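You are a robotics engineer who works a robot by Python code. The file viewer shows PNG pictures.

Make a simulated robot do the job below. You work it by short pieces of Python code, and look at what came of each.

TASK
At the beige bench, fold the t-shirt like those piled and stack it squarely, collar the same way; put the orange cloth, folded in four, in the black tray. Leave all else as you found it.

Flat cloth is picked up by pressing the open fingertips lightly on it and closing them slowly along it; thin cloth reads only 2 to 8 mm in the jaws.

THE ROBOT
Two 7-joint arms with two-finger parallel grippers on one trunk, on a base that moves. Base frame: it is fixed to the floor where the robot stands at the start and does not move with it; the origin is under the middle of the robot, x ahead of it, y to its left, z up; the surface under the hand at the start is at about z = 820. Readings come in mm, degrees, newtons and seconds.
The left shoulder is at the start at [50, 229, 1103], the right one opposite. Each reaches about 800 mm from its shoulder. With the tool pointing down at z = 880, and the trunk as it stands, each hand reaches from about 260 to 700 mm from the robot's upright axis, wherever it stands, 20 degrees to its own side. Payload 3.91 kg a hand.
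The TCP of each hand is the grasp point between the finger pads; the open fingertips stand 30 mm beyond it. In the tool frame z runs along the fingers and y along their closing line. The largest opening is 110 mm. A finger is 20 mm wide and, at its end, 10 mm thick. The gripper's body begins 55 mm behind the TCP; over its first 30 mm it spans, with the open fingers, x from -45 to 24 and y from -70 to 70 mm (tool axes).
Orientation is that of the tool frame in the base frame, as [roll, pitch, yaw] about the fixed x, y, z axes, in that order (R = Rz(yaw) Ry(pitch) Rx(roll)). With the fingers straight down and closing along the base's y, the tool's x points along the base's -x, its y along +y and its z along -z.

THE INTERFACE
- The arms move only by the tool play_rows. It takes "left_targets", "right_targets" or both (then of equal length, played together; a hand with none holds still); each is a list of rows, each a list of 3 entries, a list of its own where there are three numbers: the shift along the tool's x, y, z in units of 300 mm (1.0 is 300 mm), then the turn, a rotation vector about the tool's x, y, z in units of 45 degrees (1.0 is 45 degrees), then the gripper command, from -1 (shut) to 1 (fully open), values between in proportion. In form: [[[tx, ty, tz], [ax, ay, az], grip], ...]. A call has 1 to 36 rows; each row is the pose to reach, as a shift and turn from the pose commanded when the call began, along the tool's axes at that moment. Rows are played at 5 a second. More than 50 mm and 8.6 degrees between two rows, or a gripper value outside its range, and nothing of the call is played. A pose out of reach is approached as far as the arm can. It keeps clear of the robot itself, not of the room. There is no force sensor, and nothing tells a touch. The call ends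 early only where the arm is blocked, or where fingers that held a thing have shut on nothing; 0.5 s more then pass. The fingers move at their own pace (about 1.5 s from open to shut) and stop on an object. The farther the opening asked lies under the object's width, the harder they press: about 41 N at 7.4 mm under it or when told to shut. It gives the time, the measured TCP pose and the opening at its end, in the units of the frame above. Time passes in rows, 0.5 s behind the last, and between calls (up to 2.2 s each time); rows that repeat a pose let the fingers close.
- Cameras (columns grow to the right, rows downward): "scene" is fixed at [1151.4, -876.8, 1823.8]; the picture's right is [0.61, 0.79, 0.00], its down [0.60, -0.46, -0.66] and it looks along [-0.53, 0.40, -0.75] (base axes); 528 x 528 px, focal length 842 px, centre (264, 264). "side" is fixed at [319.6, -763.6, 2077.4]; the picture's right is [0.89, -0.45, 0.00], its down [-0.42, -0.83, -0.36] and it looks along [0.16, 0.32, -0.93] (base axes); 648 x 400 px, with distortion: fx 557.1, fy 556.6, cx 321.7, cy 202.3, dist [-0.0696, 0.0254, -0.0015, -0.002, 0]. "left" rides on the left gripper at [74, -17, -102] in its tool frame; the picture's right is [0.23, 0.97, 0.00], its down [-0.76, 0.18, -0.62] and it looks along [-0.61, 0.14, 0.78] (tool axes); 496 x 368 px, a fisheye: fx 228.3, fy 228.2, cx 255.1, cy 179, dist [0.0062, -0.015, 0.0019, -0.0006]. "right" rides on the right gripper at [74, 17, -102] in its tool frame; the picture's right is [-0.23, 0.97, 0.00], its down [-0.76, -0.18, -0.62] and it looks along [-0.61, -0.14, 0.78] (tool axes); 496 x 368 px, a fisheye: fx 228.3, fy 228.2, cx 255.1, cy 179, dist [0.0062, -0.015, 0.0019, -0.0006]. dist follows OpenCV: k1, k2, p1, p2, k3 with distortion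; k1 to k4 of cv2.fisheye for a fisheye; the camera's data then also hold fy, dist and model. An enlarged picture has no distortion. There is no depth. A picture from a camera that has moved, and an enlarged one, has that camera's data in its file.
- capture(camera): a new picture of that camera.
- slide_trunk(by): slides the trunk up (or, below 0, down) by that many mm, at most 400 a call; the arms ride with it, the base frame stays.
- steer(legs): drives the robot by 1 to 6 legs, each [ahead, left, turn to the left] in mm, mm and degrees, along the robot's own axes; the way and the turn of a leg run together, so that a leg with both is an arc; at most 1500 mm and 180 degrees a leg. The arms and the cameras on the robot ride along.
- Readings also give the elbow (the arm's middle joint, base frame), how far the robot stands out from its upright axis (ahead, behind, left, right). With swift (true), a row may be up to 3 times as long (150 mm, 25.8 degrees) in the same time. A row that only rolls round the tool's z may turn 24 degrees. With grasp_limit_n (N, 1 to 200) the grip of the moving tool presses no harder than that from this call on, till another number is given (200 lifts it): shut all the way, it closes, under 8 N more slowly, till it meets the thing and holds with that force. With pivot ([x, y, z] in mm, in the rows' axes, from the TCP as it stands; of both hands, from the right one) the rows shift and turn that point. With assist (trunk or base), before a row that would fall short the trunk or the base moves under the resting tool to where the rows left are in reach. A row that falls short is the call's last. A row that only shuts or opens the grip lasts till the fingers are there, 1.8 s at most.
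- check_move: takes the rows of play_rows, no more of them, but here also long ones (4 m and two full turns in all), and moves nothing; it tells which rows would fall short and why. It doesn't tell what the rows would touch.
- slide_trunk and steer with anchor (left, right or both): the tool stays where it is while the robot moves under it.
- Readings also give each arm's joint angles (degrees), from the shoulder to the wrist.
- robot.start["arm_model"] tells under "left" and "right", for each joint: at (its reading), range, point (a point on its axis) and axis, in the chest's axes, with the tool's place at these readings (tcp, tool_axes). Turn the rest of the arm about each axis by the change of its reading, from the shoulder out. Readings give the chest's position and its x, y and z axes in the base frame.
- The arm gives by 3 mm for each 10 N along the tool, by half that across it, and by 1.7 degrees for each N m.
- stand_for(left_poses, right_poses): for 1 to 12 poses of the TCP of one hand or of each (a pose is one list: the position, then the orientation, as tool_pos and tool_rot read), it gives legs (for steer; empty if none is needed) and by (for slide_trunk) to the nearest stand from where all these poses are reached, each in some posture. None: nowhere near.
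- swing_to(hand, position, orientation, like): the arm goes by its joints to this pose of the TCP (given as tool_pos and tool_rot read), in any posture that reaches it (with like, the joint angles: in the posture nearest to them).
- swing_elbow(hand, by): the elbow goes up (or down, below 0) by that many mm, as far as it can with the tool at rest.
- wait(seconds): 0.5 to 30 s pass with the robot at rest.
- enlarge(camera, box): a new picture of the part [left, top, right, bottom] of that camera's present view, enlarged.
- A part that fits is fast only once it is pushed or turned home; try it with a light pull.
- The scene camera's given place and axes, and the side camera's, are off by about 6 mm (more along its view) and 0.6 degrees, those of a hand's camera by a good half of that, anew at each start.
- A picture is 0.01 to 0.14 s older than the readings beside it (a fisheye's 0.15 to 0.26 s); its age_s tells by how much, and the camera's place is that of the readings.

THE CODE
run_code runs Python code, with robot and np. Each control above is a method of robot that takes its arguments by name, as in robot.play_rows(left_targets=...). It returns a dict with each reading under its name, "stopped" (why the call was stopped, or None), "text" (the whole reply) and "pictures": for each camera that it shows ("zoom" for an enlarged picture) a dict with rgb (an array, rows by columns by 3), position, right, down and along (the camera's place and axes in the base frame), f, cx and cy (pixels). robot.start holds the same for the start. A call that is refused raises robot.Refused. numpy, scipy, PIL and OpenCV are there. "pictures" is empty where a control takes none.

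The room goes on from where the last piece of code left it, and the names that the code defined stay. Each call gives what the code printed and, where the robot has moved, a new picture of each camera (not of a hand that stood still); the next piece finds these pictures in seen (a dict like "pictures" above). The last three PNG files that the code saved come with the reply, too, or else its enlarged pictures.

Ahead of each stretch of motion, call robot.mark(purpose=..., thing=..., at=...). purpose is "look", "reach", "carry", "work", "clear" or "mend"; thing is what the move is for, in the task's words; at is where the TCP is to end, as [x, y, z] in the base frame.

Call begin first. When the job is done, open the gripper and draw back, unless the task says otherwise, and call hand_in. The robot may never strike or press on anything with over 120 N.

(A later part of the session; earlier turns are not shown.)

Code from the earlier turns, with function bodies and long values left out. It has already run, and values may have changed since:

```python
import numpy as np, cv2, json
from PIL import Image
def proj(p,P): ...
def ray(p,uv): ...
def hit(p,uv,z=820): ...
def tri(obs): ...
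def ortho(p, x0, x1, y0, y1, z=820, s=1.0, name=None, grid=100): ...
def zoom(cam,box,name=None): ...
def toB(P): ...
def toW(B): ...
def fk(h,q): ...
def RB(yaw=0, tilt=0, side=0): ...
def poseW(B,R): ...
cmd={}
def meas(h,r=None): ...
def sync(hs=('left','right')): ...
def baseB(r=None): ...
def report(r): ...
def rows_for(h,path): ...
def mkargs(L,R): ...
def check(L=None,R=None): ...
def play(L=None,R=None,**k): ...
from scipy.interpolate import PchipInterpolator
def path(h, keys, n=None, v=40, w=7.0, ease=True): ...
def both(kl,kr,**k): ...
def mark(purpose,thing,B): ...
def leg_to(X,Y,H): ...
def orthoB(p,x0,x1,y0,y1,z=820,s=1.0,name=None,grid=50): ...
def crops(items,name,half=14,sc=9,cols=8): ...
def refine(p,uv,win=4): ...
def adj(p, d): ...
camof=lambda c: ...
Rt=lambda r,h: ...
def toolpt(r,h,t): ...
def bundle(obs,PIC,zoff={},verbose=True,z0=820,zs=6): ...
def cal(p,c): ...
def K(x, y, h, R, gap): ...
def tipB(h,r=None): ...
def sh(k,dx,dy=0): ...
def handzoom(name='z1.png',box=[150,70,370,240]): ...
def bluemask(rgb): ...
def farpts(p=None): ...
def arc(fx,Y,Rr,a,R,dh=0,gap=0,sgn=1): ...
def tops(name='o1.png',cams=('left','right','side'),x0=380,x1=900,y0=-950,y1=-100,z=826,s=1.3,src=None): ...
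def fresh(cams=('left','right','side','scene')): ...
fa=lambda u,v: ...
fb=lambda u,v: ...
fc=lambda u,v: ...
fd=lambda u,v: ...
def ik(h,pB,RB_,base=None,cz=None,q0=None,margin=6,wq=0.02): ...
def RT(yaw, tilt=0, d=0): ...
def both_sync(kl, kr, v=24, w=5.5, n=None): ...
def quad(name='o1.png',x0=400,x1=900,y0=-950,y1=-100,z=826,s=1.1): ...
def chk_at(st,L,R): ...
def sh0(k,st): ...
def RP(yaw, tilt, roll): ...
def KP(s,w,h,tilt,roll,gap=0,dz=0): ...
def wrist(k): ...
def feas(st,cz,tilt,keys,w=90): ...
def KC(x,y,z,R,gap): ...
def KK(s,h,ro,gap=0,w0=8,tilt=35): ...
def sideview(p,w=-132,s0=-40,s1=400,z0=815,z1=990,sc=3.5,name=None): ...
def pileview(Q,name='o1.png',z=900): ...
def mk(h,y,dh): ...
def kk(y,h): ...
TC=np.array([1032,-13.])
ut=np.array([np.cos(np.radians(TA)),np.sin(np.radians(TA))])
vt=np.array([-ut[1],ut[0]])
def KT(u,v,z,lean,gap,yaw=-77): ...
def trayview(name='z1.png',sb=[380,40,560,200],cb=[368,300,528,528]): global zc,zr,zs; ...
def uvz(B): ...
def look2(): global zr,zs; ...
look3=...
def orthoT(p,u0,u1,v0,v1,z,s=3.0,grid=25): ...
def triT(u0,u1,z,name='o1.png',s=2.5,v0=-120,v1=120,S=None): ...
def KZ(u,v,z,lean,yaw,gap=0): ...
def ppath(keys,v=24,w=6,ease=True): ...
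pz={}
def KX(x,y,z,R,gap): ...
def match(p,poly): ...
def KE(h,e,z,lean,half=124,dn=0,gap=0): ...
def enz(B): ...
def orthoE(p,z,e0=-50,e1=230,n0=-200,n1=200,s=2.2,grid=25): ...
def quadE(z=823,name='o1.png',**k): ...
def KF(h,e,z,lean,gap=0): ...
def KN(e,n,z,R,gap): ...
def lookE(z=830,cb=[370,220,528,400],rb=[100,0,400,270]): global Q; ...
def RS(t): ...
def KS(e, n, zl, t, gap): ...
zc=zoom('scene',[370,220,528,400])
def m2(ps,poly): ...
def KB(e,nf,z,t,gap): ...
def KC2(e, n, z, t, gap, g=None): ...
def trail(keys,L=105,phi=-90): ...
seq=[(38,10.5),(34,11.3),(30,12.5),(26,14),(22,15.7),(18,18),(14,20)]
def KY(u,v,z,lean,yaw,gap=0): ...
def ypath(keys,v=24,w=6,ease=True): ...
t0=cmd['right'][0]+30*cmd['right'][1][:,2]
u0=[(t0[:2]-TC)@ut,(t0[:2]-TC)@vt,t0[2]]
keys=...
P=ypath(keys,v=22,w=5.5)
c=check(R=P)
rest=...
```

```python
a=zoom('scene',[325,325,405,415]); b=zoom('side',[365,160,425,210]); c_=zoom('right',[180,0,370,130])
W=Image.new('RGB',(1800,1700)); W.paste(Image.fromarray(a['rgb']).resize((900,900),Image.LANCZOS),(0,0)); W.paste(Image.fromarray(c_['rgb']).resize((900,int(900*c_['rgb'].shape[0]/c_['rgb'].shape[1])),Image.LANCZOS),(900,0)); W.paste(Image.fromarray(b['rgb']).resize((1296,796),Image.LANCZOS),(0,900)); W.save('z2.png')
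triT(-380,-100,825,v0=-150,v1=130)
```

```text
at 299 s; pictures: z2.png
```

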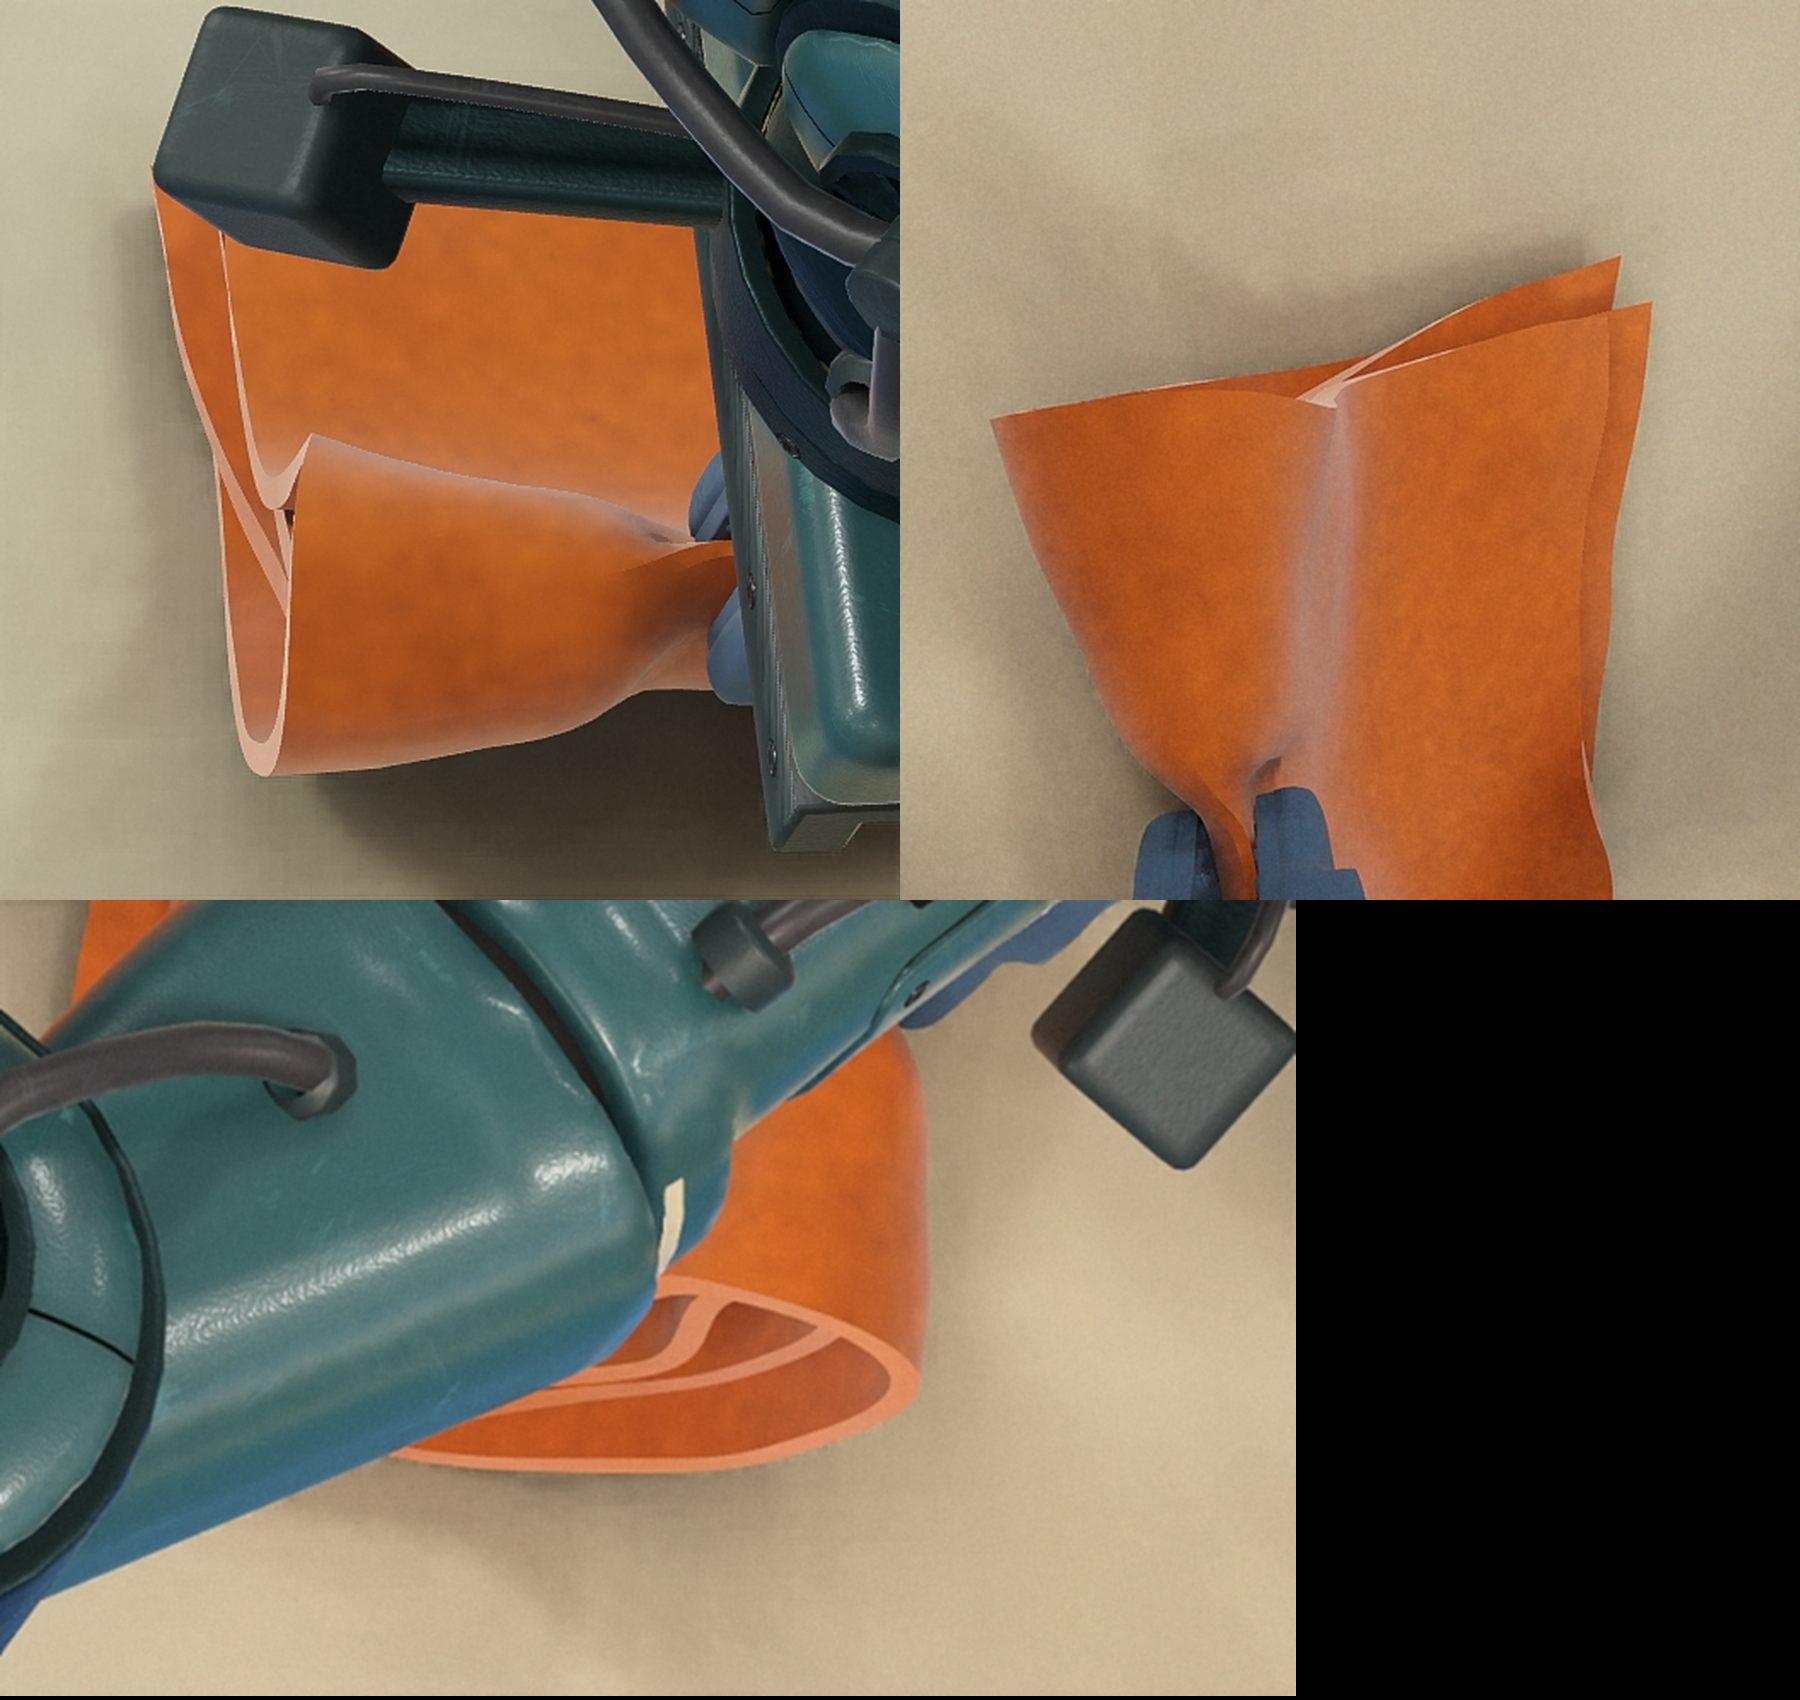

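View o1.png

```text
The path o1.png is not an absolute path, it should start with `/`. Maybe you meant /o1.png?
```

```python
triT(-380,-100,825,name='o2.png',v0=-150,v1=130,s=2.3)
import os; print(os.getcwd())
print(a['rgb'].shape,b['rgb'].shape,c_['rgb'].shape)
```

```text
/workdir/runs/start0
(528, 528, 3) (398, 648, 3) (496, 496, 3)
at 299 s; pictures: o2.png
```

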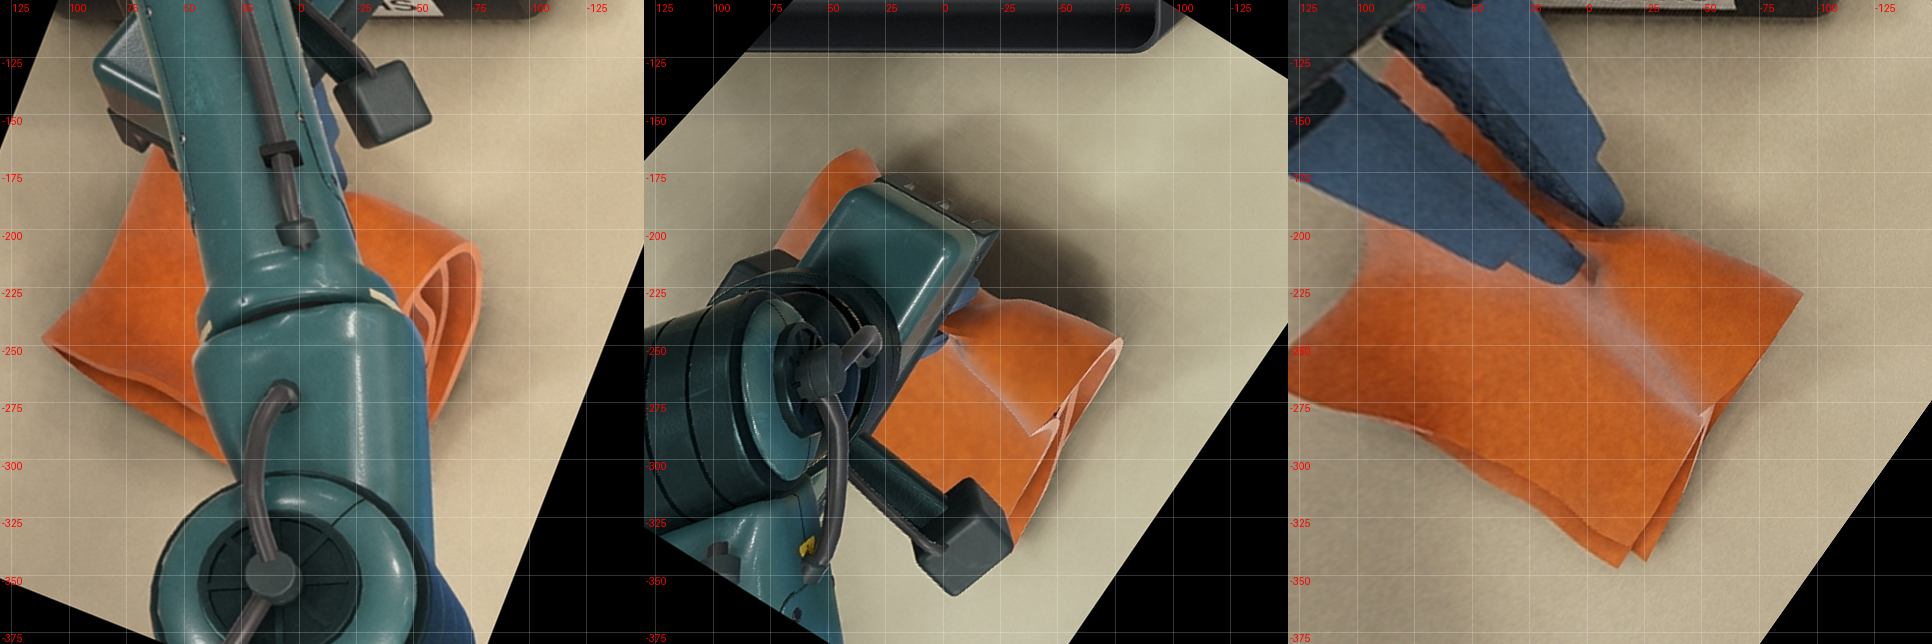

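```python
def TT(*o):
    X,e=tri([(cal(p,c),np.array(uv,float)) for p,c,uv in o]); return uvz(toB(X)),[float(x) for x in e]
print('right front',TT((b,'side',(460,242.5)),(a,'scene',(155.5,454.7)),(c_,'right',(49.6,231.5))))
print('kink',TT((a,'scene',(312*528/900,435*528/900)),(c_,'right',((1337-900)*496/900,405*496/900))))
print('tail right corner (layer2)',TT((a,'scene',(152*528/900,167*528/900)),(c_,'right',((1620-900)*496/900,257*496/900))))
# left front corner from scene ray at several heights
p=cal(zc,'scene')
for z in (840,850,860,870,880): print(z,uvz(toB(hit(p,np.array([680,503])*528/900,z))))
zl=zoom('left',[0,0,496,368]); Image.fromarray(zl['rgb']).resize((1000,1000),Image.LANCZOS).save('l1.png')
t=toW(np.r_[TC-220*ut,850]); Lf=robot.capture(camera='left')['pictures']['left']; print(proj(Lf,t))
```

```text
right front (array([-224.,  -95.,  875.]), [3.4, 3.8, 1.0])
kink (array([-263.,  -62.,  876.]), [0.2, 0.2])
tail right corner (layer2) (array([-342.,  -27.,  825.]), [2.1, 2.1])
840 [-158.   30.  840.]
850 [-154.   24.  850.]
860 [-150.   18.  860.]
870 [-146.   13.  870.]
880 [-142.    7.  880.]
[-10000. -10000.]
at 299 s; pictures: l1.png
```

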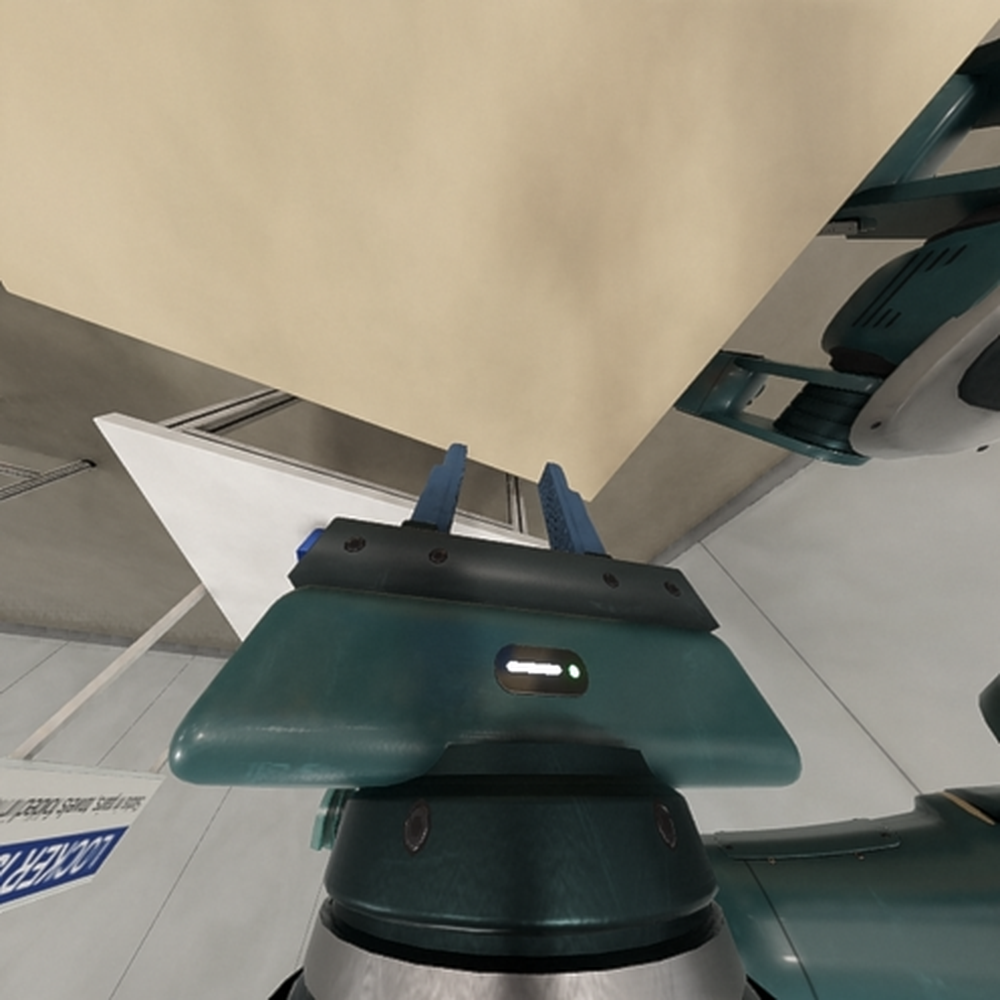

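```python
keys=[(-205,-28,888,-18,74),(-176,-21,908,-13,84),(-138,-11,913,-5,94),(-107,-5,912,0,100),(-60,-1,907,11,103),(-15,0,894,24,103),(18,0,878,33,103),(42,0,862,41,103)]
ph=trail([k[:2] for k in keys],phi=-36); print(ph, [round(k[1]-115*np.sin(np.radians(p))) for k,p in zip(keys,ph)])
P=ypath(keys,v=18,w=4.5); print(len(P))
c=check(R=P)
sh=np.array([359,-112,1199.])
print([int(np.linalg.norm(p[0]-190*p[1][:,2]-sh)) for p in P])
# clearance of the gripper body's low corner above the rim
for k in keys:
    p,R,_=KY(*k); print(k, [uvz(p-55*R[:,2]+s*70*R[:,1]) for s in(-1,1)], uvz(p+R@np.array([74,17,-102])))
```

```text
[-36.  -24.7 -13.   -6.9  -2.7  -1.4  -1.   -0.8] [40, 27, 15, 9, 4, 3, 2, 2]
19
every row is in reach
[556, 558, 560, 562, 563, 565, 568, 575, 580, 582, 583, 584, 584, 585, 589, 593, 597, 600, 603]
(-205, -28, 888, -18, 74) [array([-124.,  -73.,  947.]), array([-240.,   -8.,  990.])] [-219. -105. 1019.]
(-176, -21, 908, -13, 84) [array([-93., -49., 975.]), array([-222.,   -5., 1007.])] [-188.  -95. 1040.]
(-138, -11, 913, -5, 94) [array([-62., -23., 992.]), array([-200.,   -1., 1004.])] [-155.  -83. 1046.]
(-107, -5, 912, 0, 100) [array([-37.,  -9., 997.]), array([-177.,   -1.,  997.])] [-128.  -78. 1044.]
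(-60, -1, 907, 11, 103) [array([  -8.,   -1., 1004.]), array([-145.,   -1.,  977.])] [-102.  -75. 1033.]
(-15, 0, 894, 24, 103) [array([  14.,   -0., 1000.]), array([-114.,   -0.,  943.])] [ -84.  -74. 1008.]
(18, 0, 878, 33, 103) [array([ 30.,  -0., 987.]), array([-87.,  -0., 911.])] [-68. -74. 979.]
(42, 0, 862, 41, 103) [array([ 39.,  -0., 972.]), array([-67.,  -0., 880.])] [-57. -74. 950.]
at 299 s; pictures: scene, side
```

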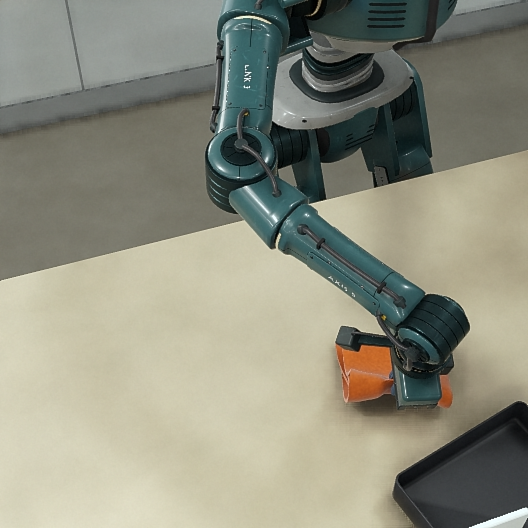

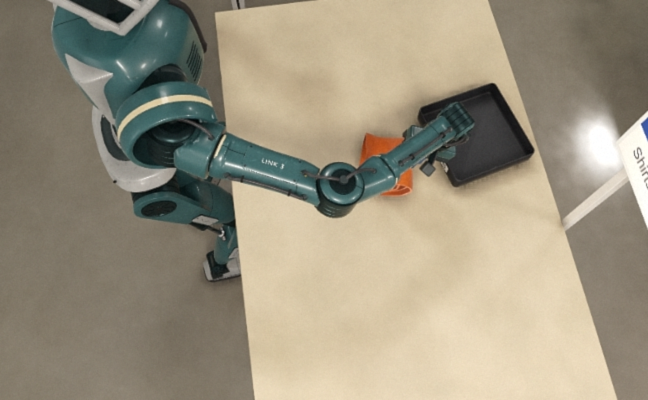

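```python
PP=P
idx=int(np.argmin([abs(uvz(p[0]+30*p[1][:,2])[0]+10) for p in P]))
P=ypath(keys[:6],v=18,w=4.5)
mark('carry','orange cloth',KY(*keys[-1])[0])
r=play(R=P)
print(uvz(tipB('right')))
trayview(sb=[380,60,560,210],cb=[348,330,528,528])
triT(-200,120,860,name='o2.png',v0=-130,v1=130,s=2.3)
```

```text
t 302.8 stopped None base [260.7 100.9  12.5] chest z 1200.4
  left [ 649.2  364.8 1059.2] err [-0.8 -0.2 -0.8] [-0.1  0.2  0.2] gap 50.1 q [ 94.  44. -86. 107. -85.  95. -29.] elbow [ 444.  583. 1220.]
  right [1005.5  -18.9  921.3] err [ 0.   0.2 -0.1] [-0.1 -0.  -0. ] gap 7.9 q [ 78.  25. -86.  40.  76. -58. -72.] elbow [ 660. -159. 1142.]
[-15.   0. 894.]
at 303 s; pictures: scene, right, side, z1.png, o2.png
```

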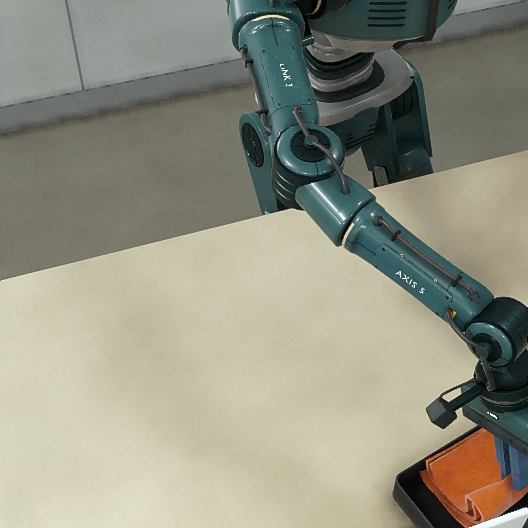

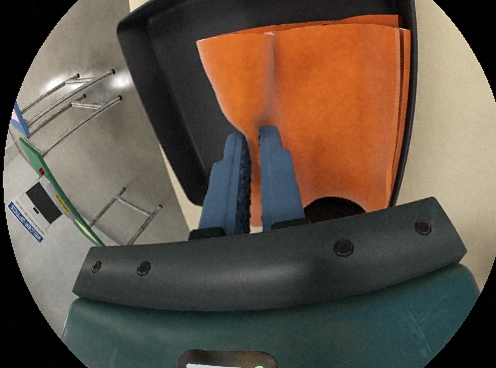

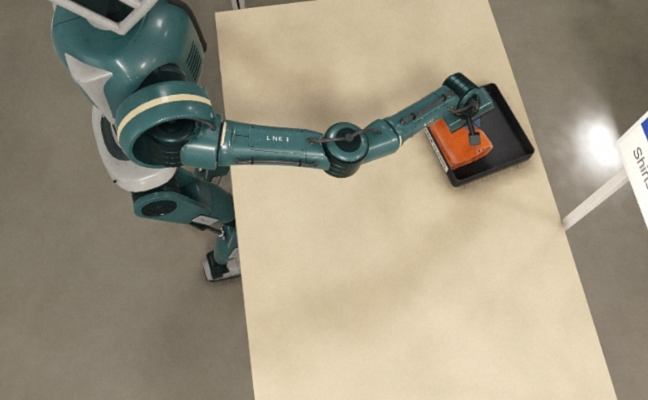

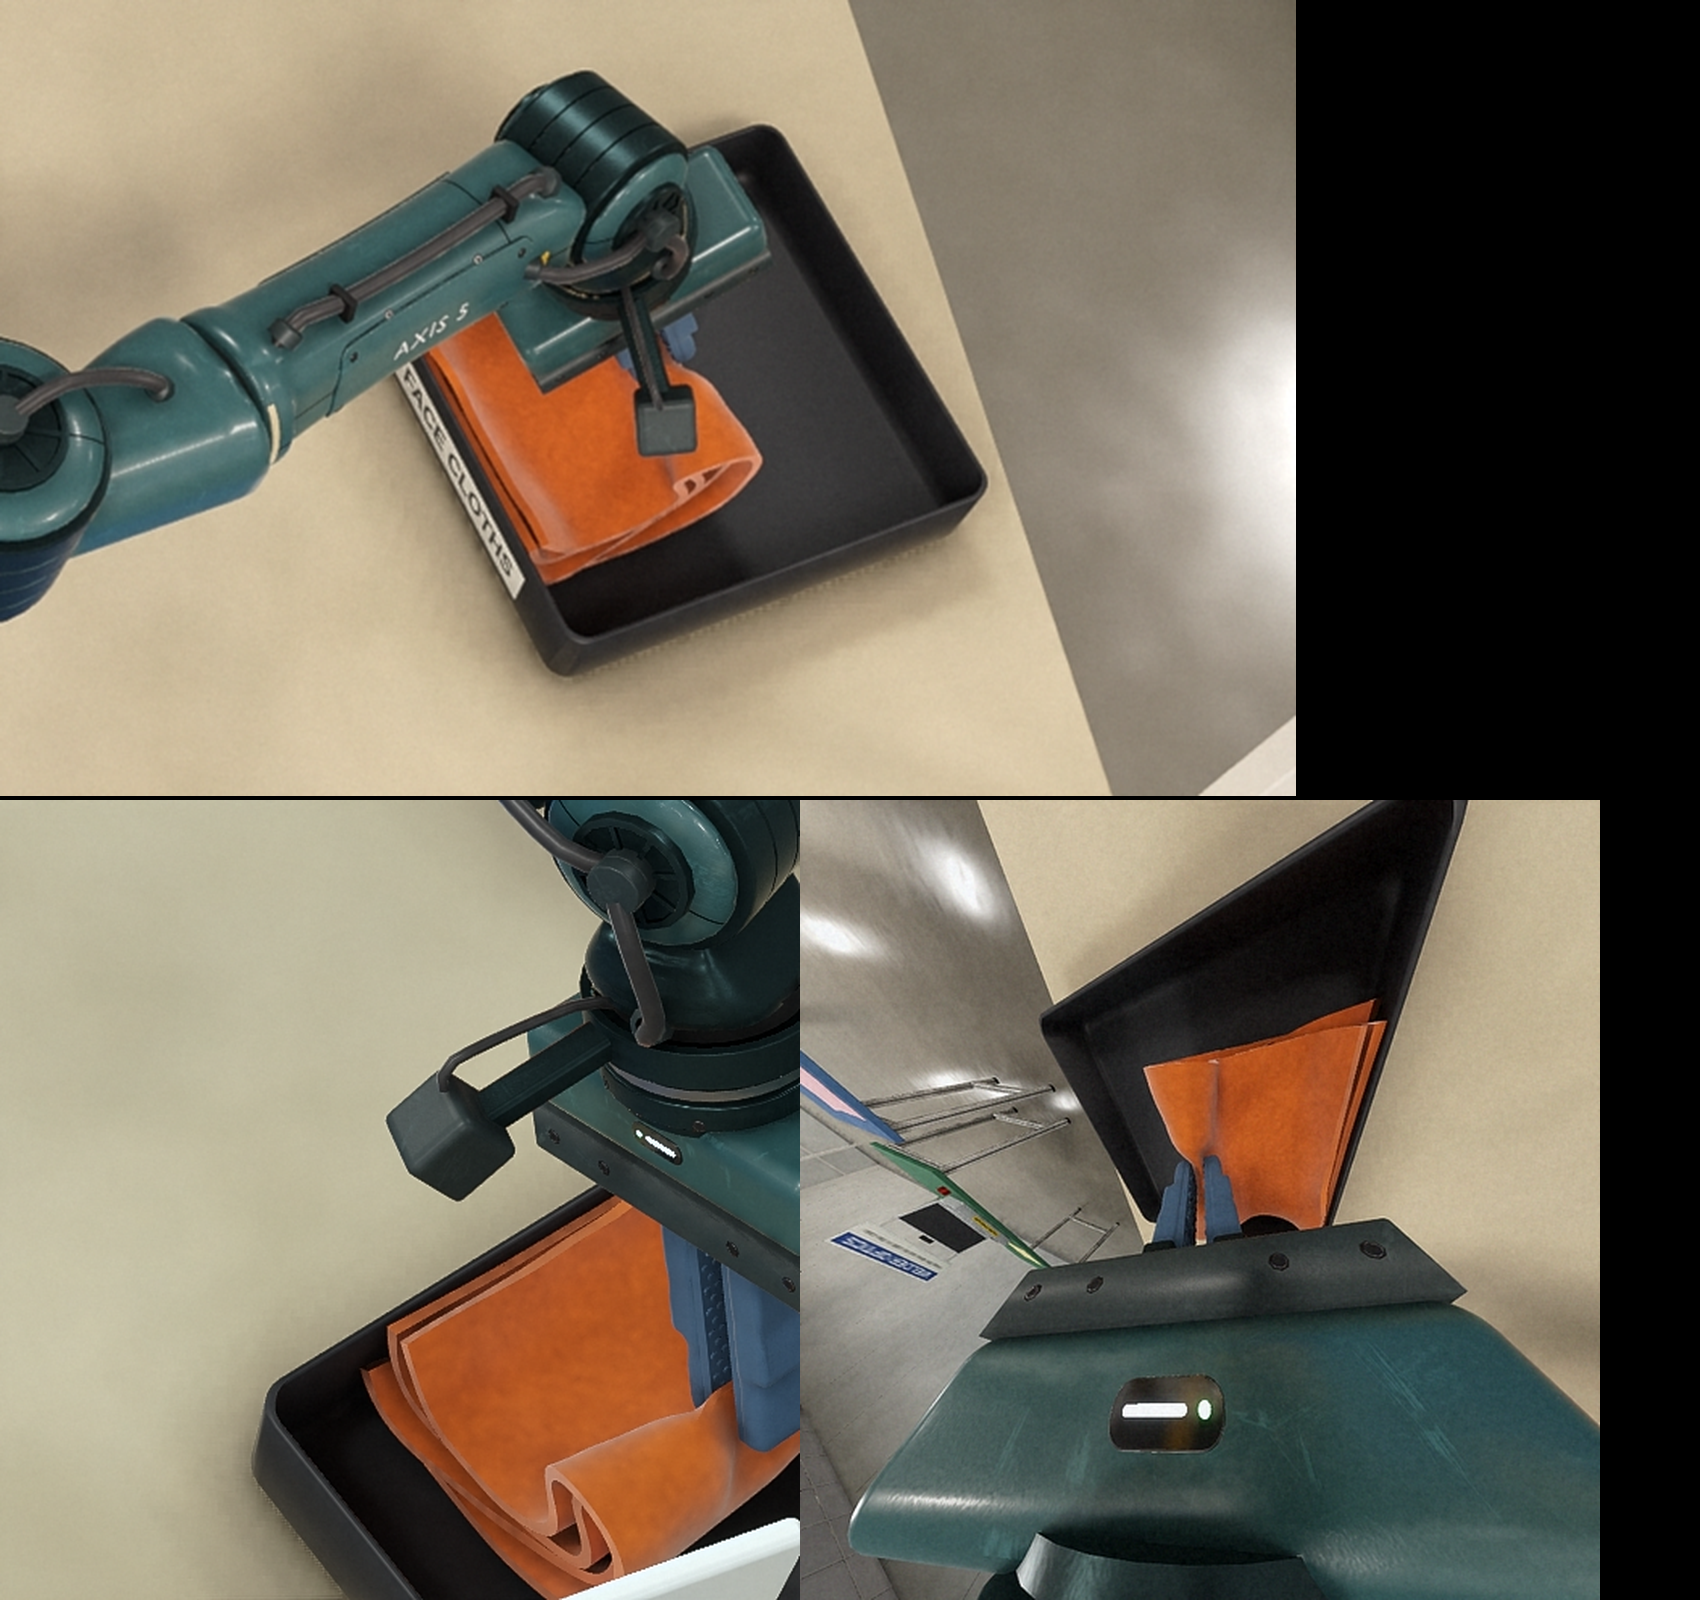

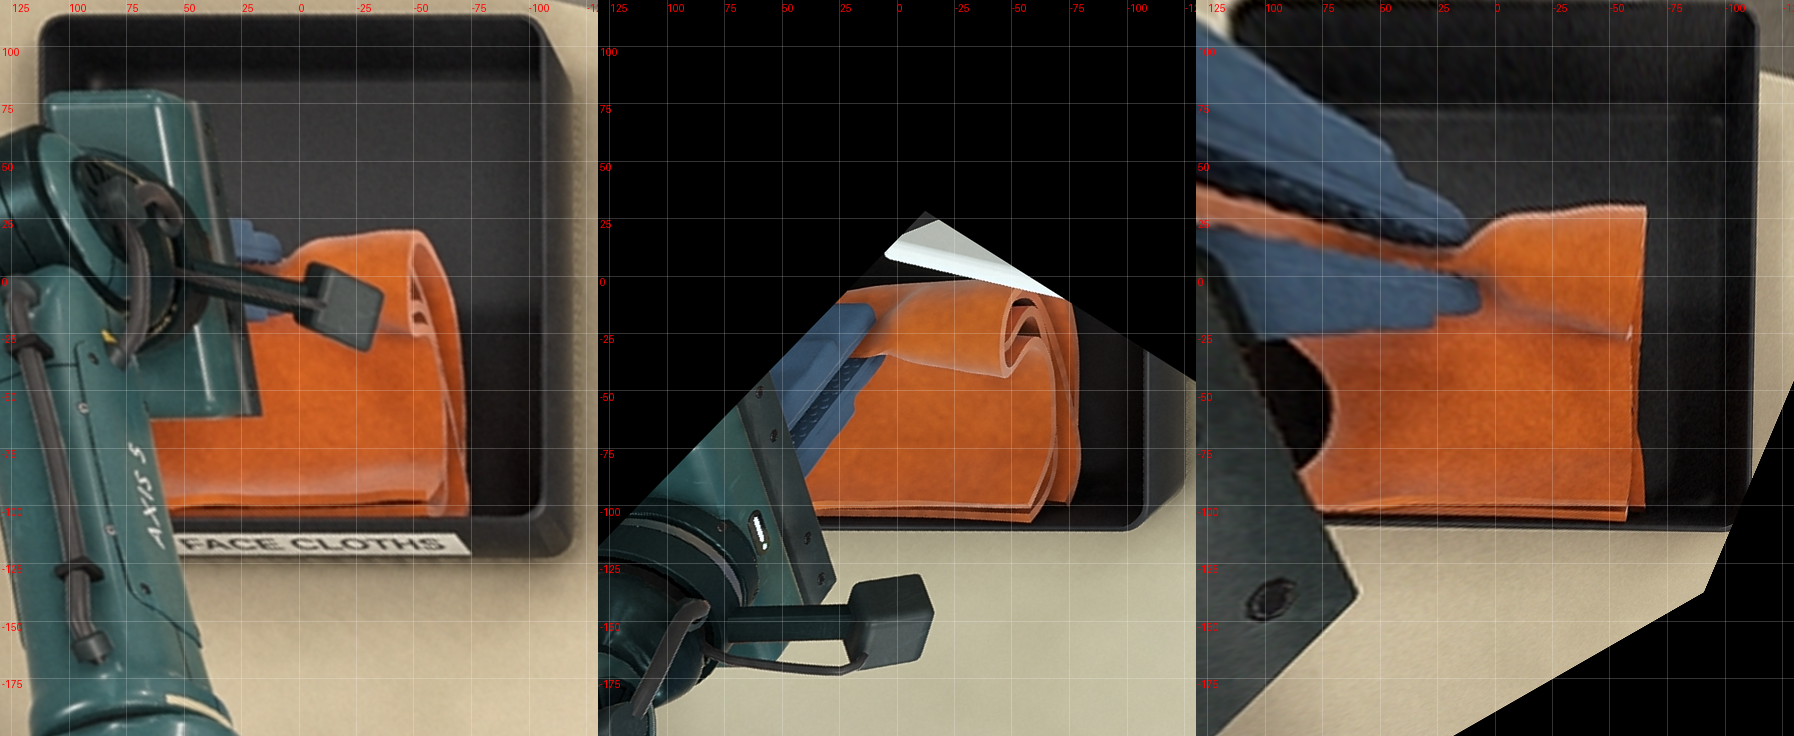

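```python
keys=[(-15,0,894,24,103),(6,-2,882,29,103),(22,-3,868,34,103)]
P=ypath(keys,v=11,w=3); print(len(P))
c=check(R=P)
if 'every row' in c['text']:
    r=play(R=P)
    print(uvz(tipB('right')))
    trayview(sb=[400,70,550,200],cb=[378,378,528,528])
    triT(-130,120,828,name='o2.png',v0=-130,v1=130,s=2.4)
```

```text
5
every row is in reach
t 304.2 stopped None base [260.7 100.9  12.5] chest z 1200.5
  left [ 649.1  364.7 1059.2] err [-0.9 -0.3 -0.8] [-0.1  0.2  0.1] gap 50.1 q [ 94.  44. -86. 107. -85.  95. -29.] elbow [ 444.  583. 1220.]
  right [1037.3  -15.7  893. ] err [-0.5 -0.9  0.1] [ 0.1  0.  -0.1] gap 7.8 q [ 74.  20. -84.  30.  74. -44. -76.] elbow [ 658. -134. 1120.]
[ 21.  -4. 868.]
at 304 s; pictures: scene, right, side, z1.png, o2.png
```

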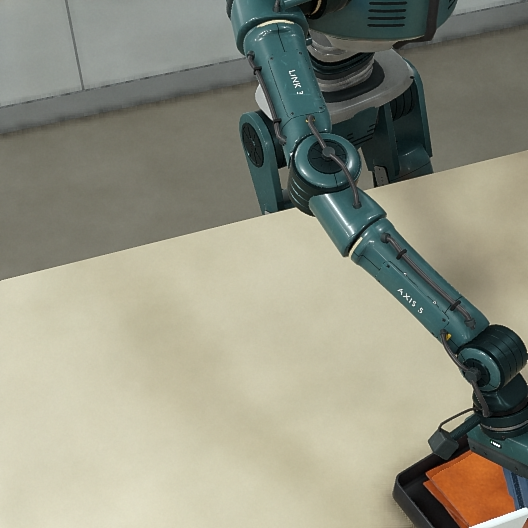

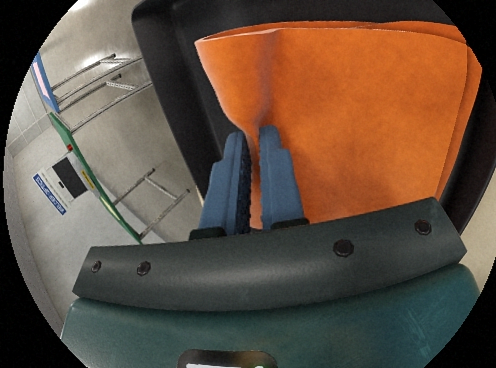

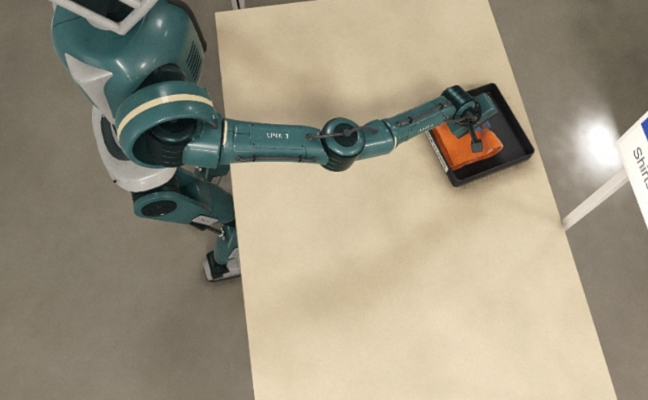

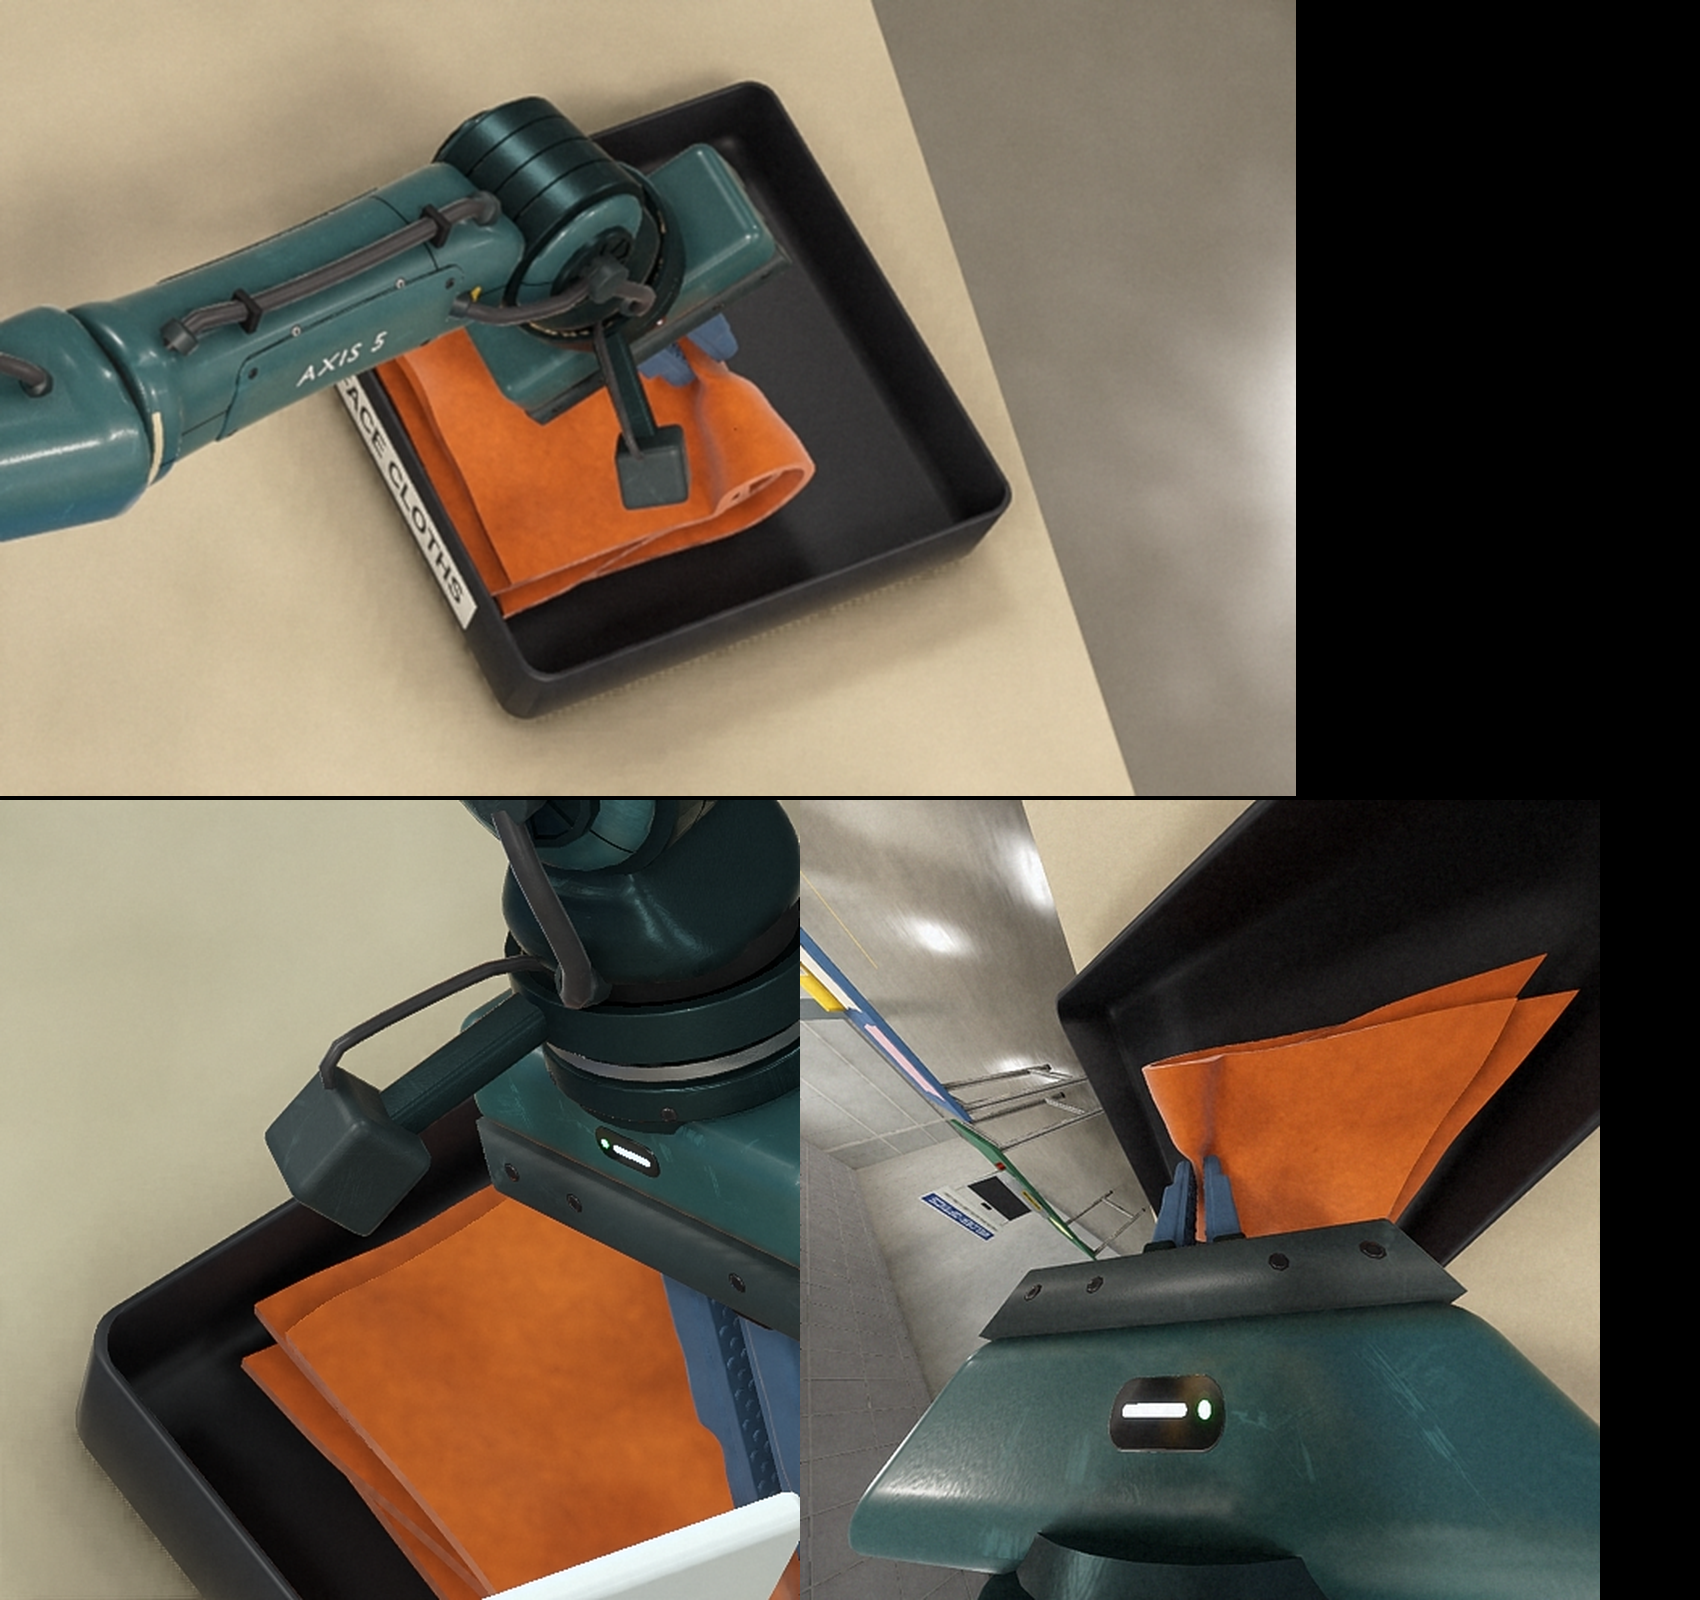

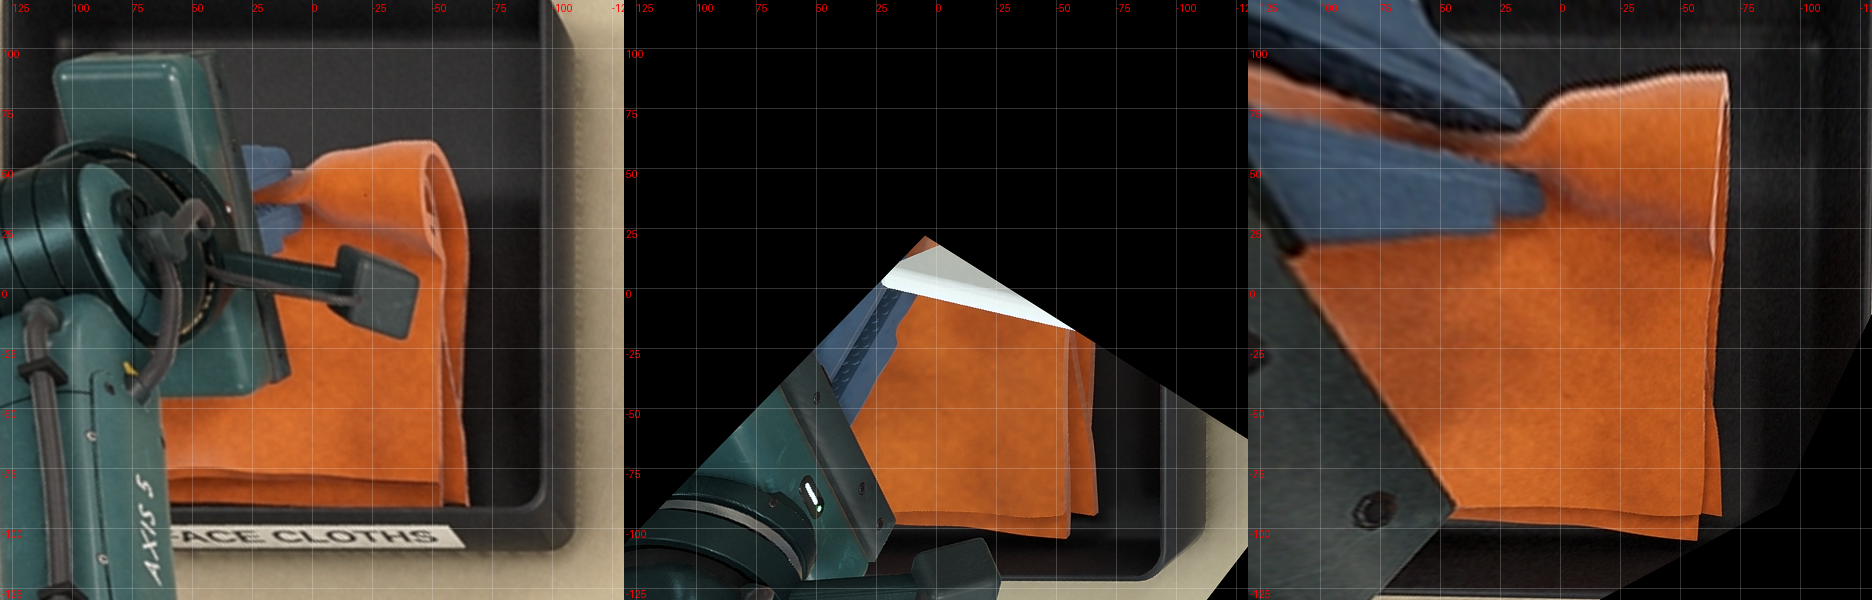

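```python
keys=[(22,-3,868,34,103),(36,-10,858,40,103)]
P=ypath(keys,v=6,w=2.5)
P2=[KY(37,-10,861,40.5,103,18),KY(38,-10,865,41,103,30),KY(38,-10,866,41,103,32)]
print([int(np.linalg.norm(p[0]-190*p[1][:,2]-sh)) for p in P+P2])
c=check(R=P+P2)
if 'every row' in c['text']:
    mark('carry','orange cloth',P[-1][0]); r=play(R=P)
    mark('clear','orange cloth',P2[-1][0]); r=play(R=P2)
    print(uvz(tipB('right')))
    trayview(sb=[400,70,550,200],cb=[378,378,528,528])
    triT(-130,120,828,name='o2.png',v0=-130,v1=130,s=2.4)
```

```text
[599, 599, 600, 601, 600, 599, 599]
every row is in reach
t 305.3 stopped None base [260.7 100.9  12.5] chest z 1200.4
  left [ 649.2  364.7 1059.2] err [-0.8 -0.3 -0.8] [-0.1  0.2  0.1] gap 50.1 q [ 94.  44. -86. 107. -85.  95. -29.] elbow [ 444.  583. 1220.]
  right [1049.9  -20.   880.2] err [-0.7 -1.  -0.8] [-0.1 -0.   0.2] gap 7.7 q [ 72.  19. -83.  27.  73. -35. -77.] elbow [ 654. -131. 1108.]
t 306.2 stopped None base [260.7 100.9  12.5] chest z 1200.4
  left [ 649.1  364.8 1059.2] err [-0.9 -0.2 -0.8] [-0.1  0.2  0.1] gap 50.1 q [ 94.  44. -86. 107. -85.  95. -29.] elbow [ 444.  583. 1220.]
  right [1052.4  -18.9  888.5] err [ 0.3 -0.3 -0.1] [ 0.2 -0.1  0.2] gap 31.6 q [ 72.  20. -83.  29.  72. -35. -76.] elbow [ 655. -136. 1110.]
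[ 38. -10. 866.]
at 306 s; pictures: scene, right, side, z1.png, o2.png
```

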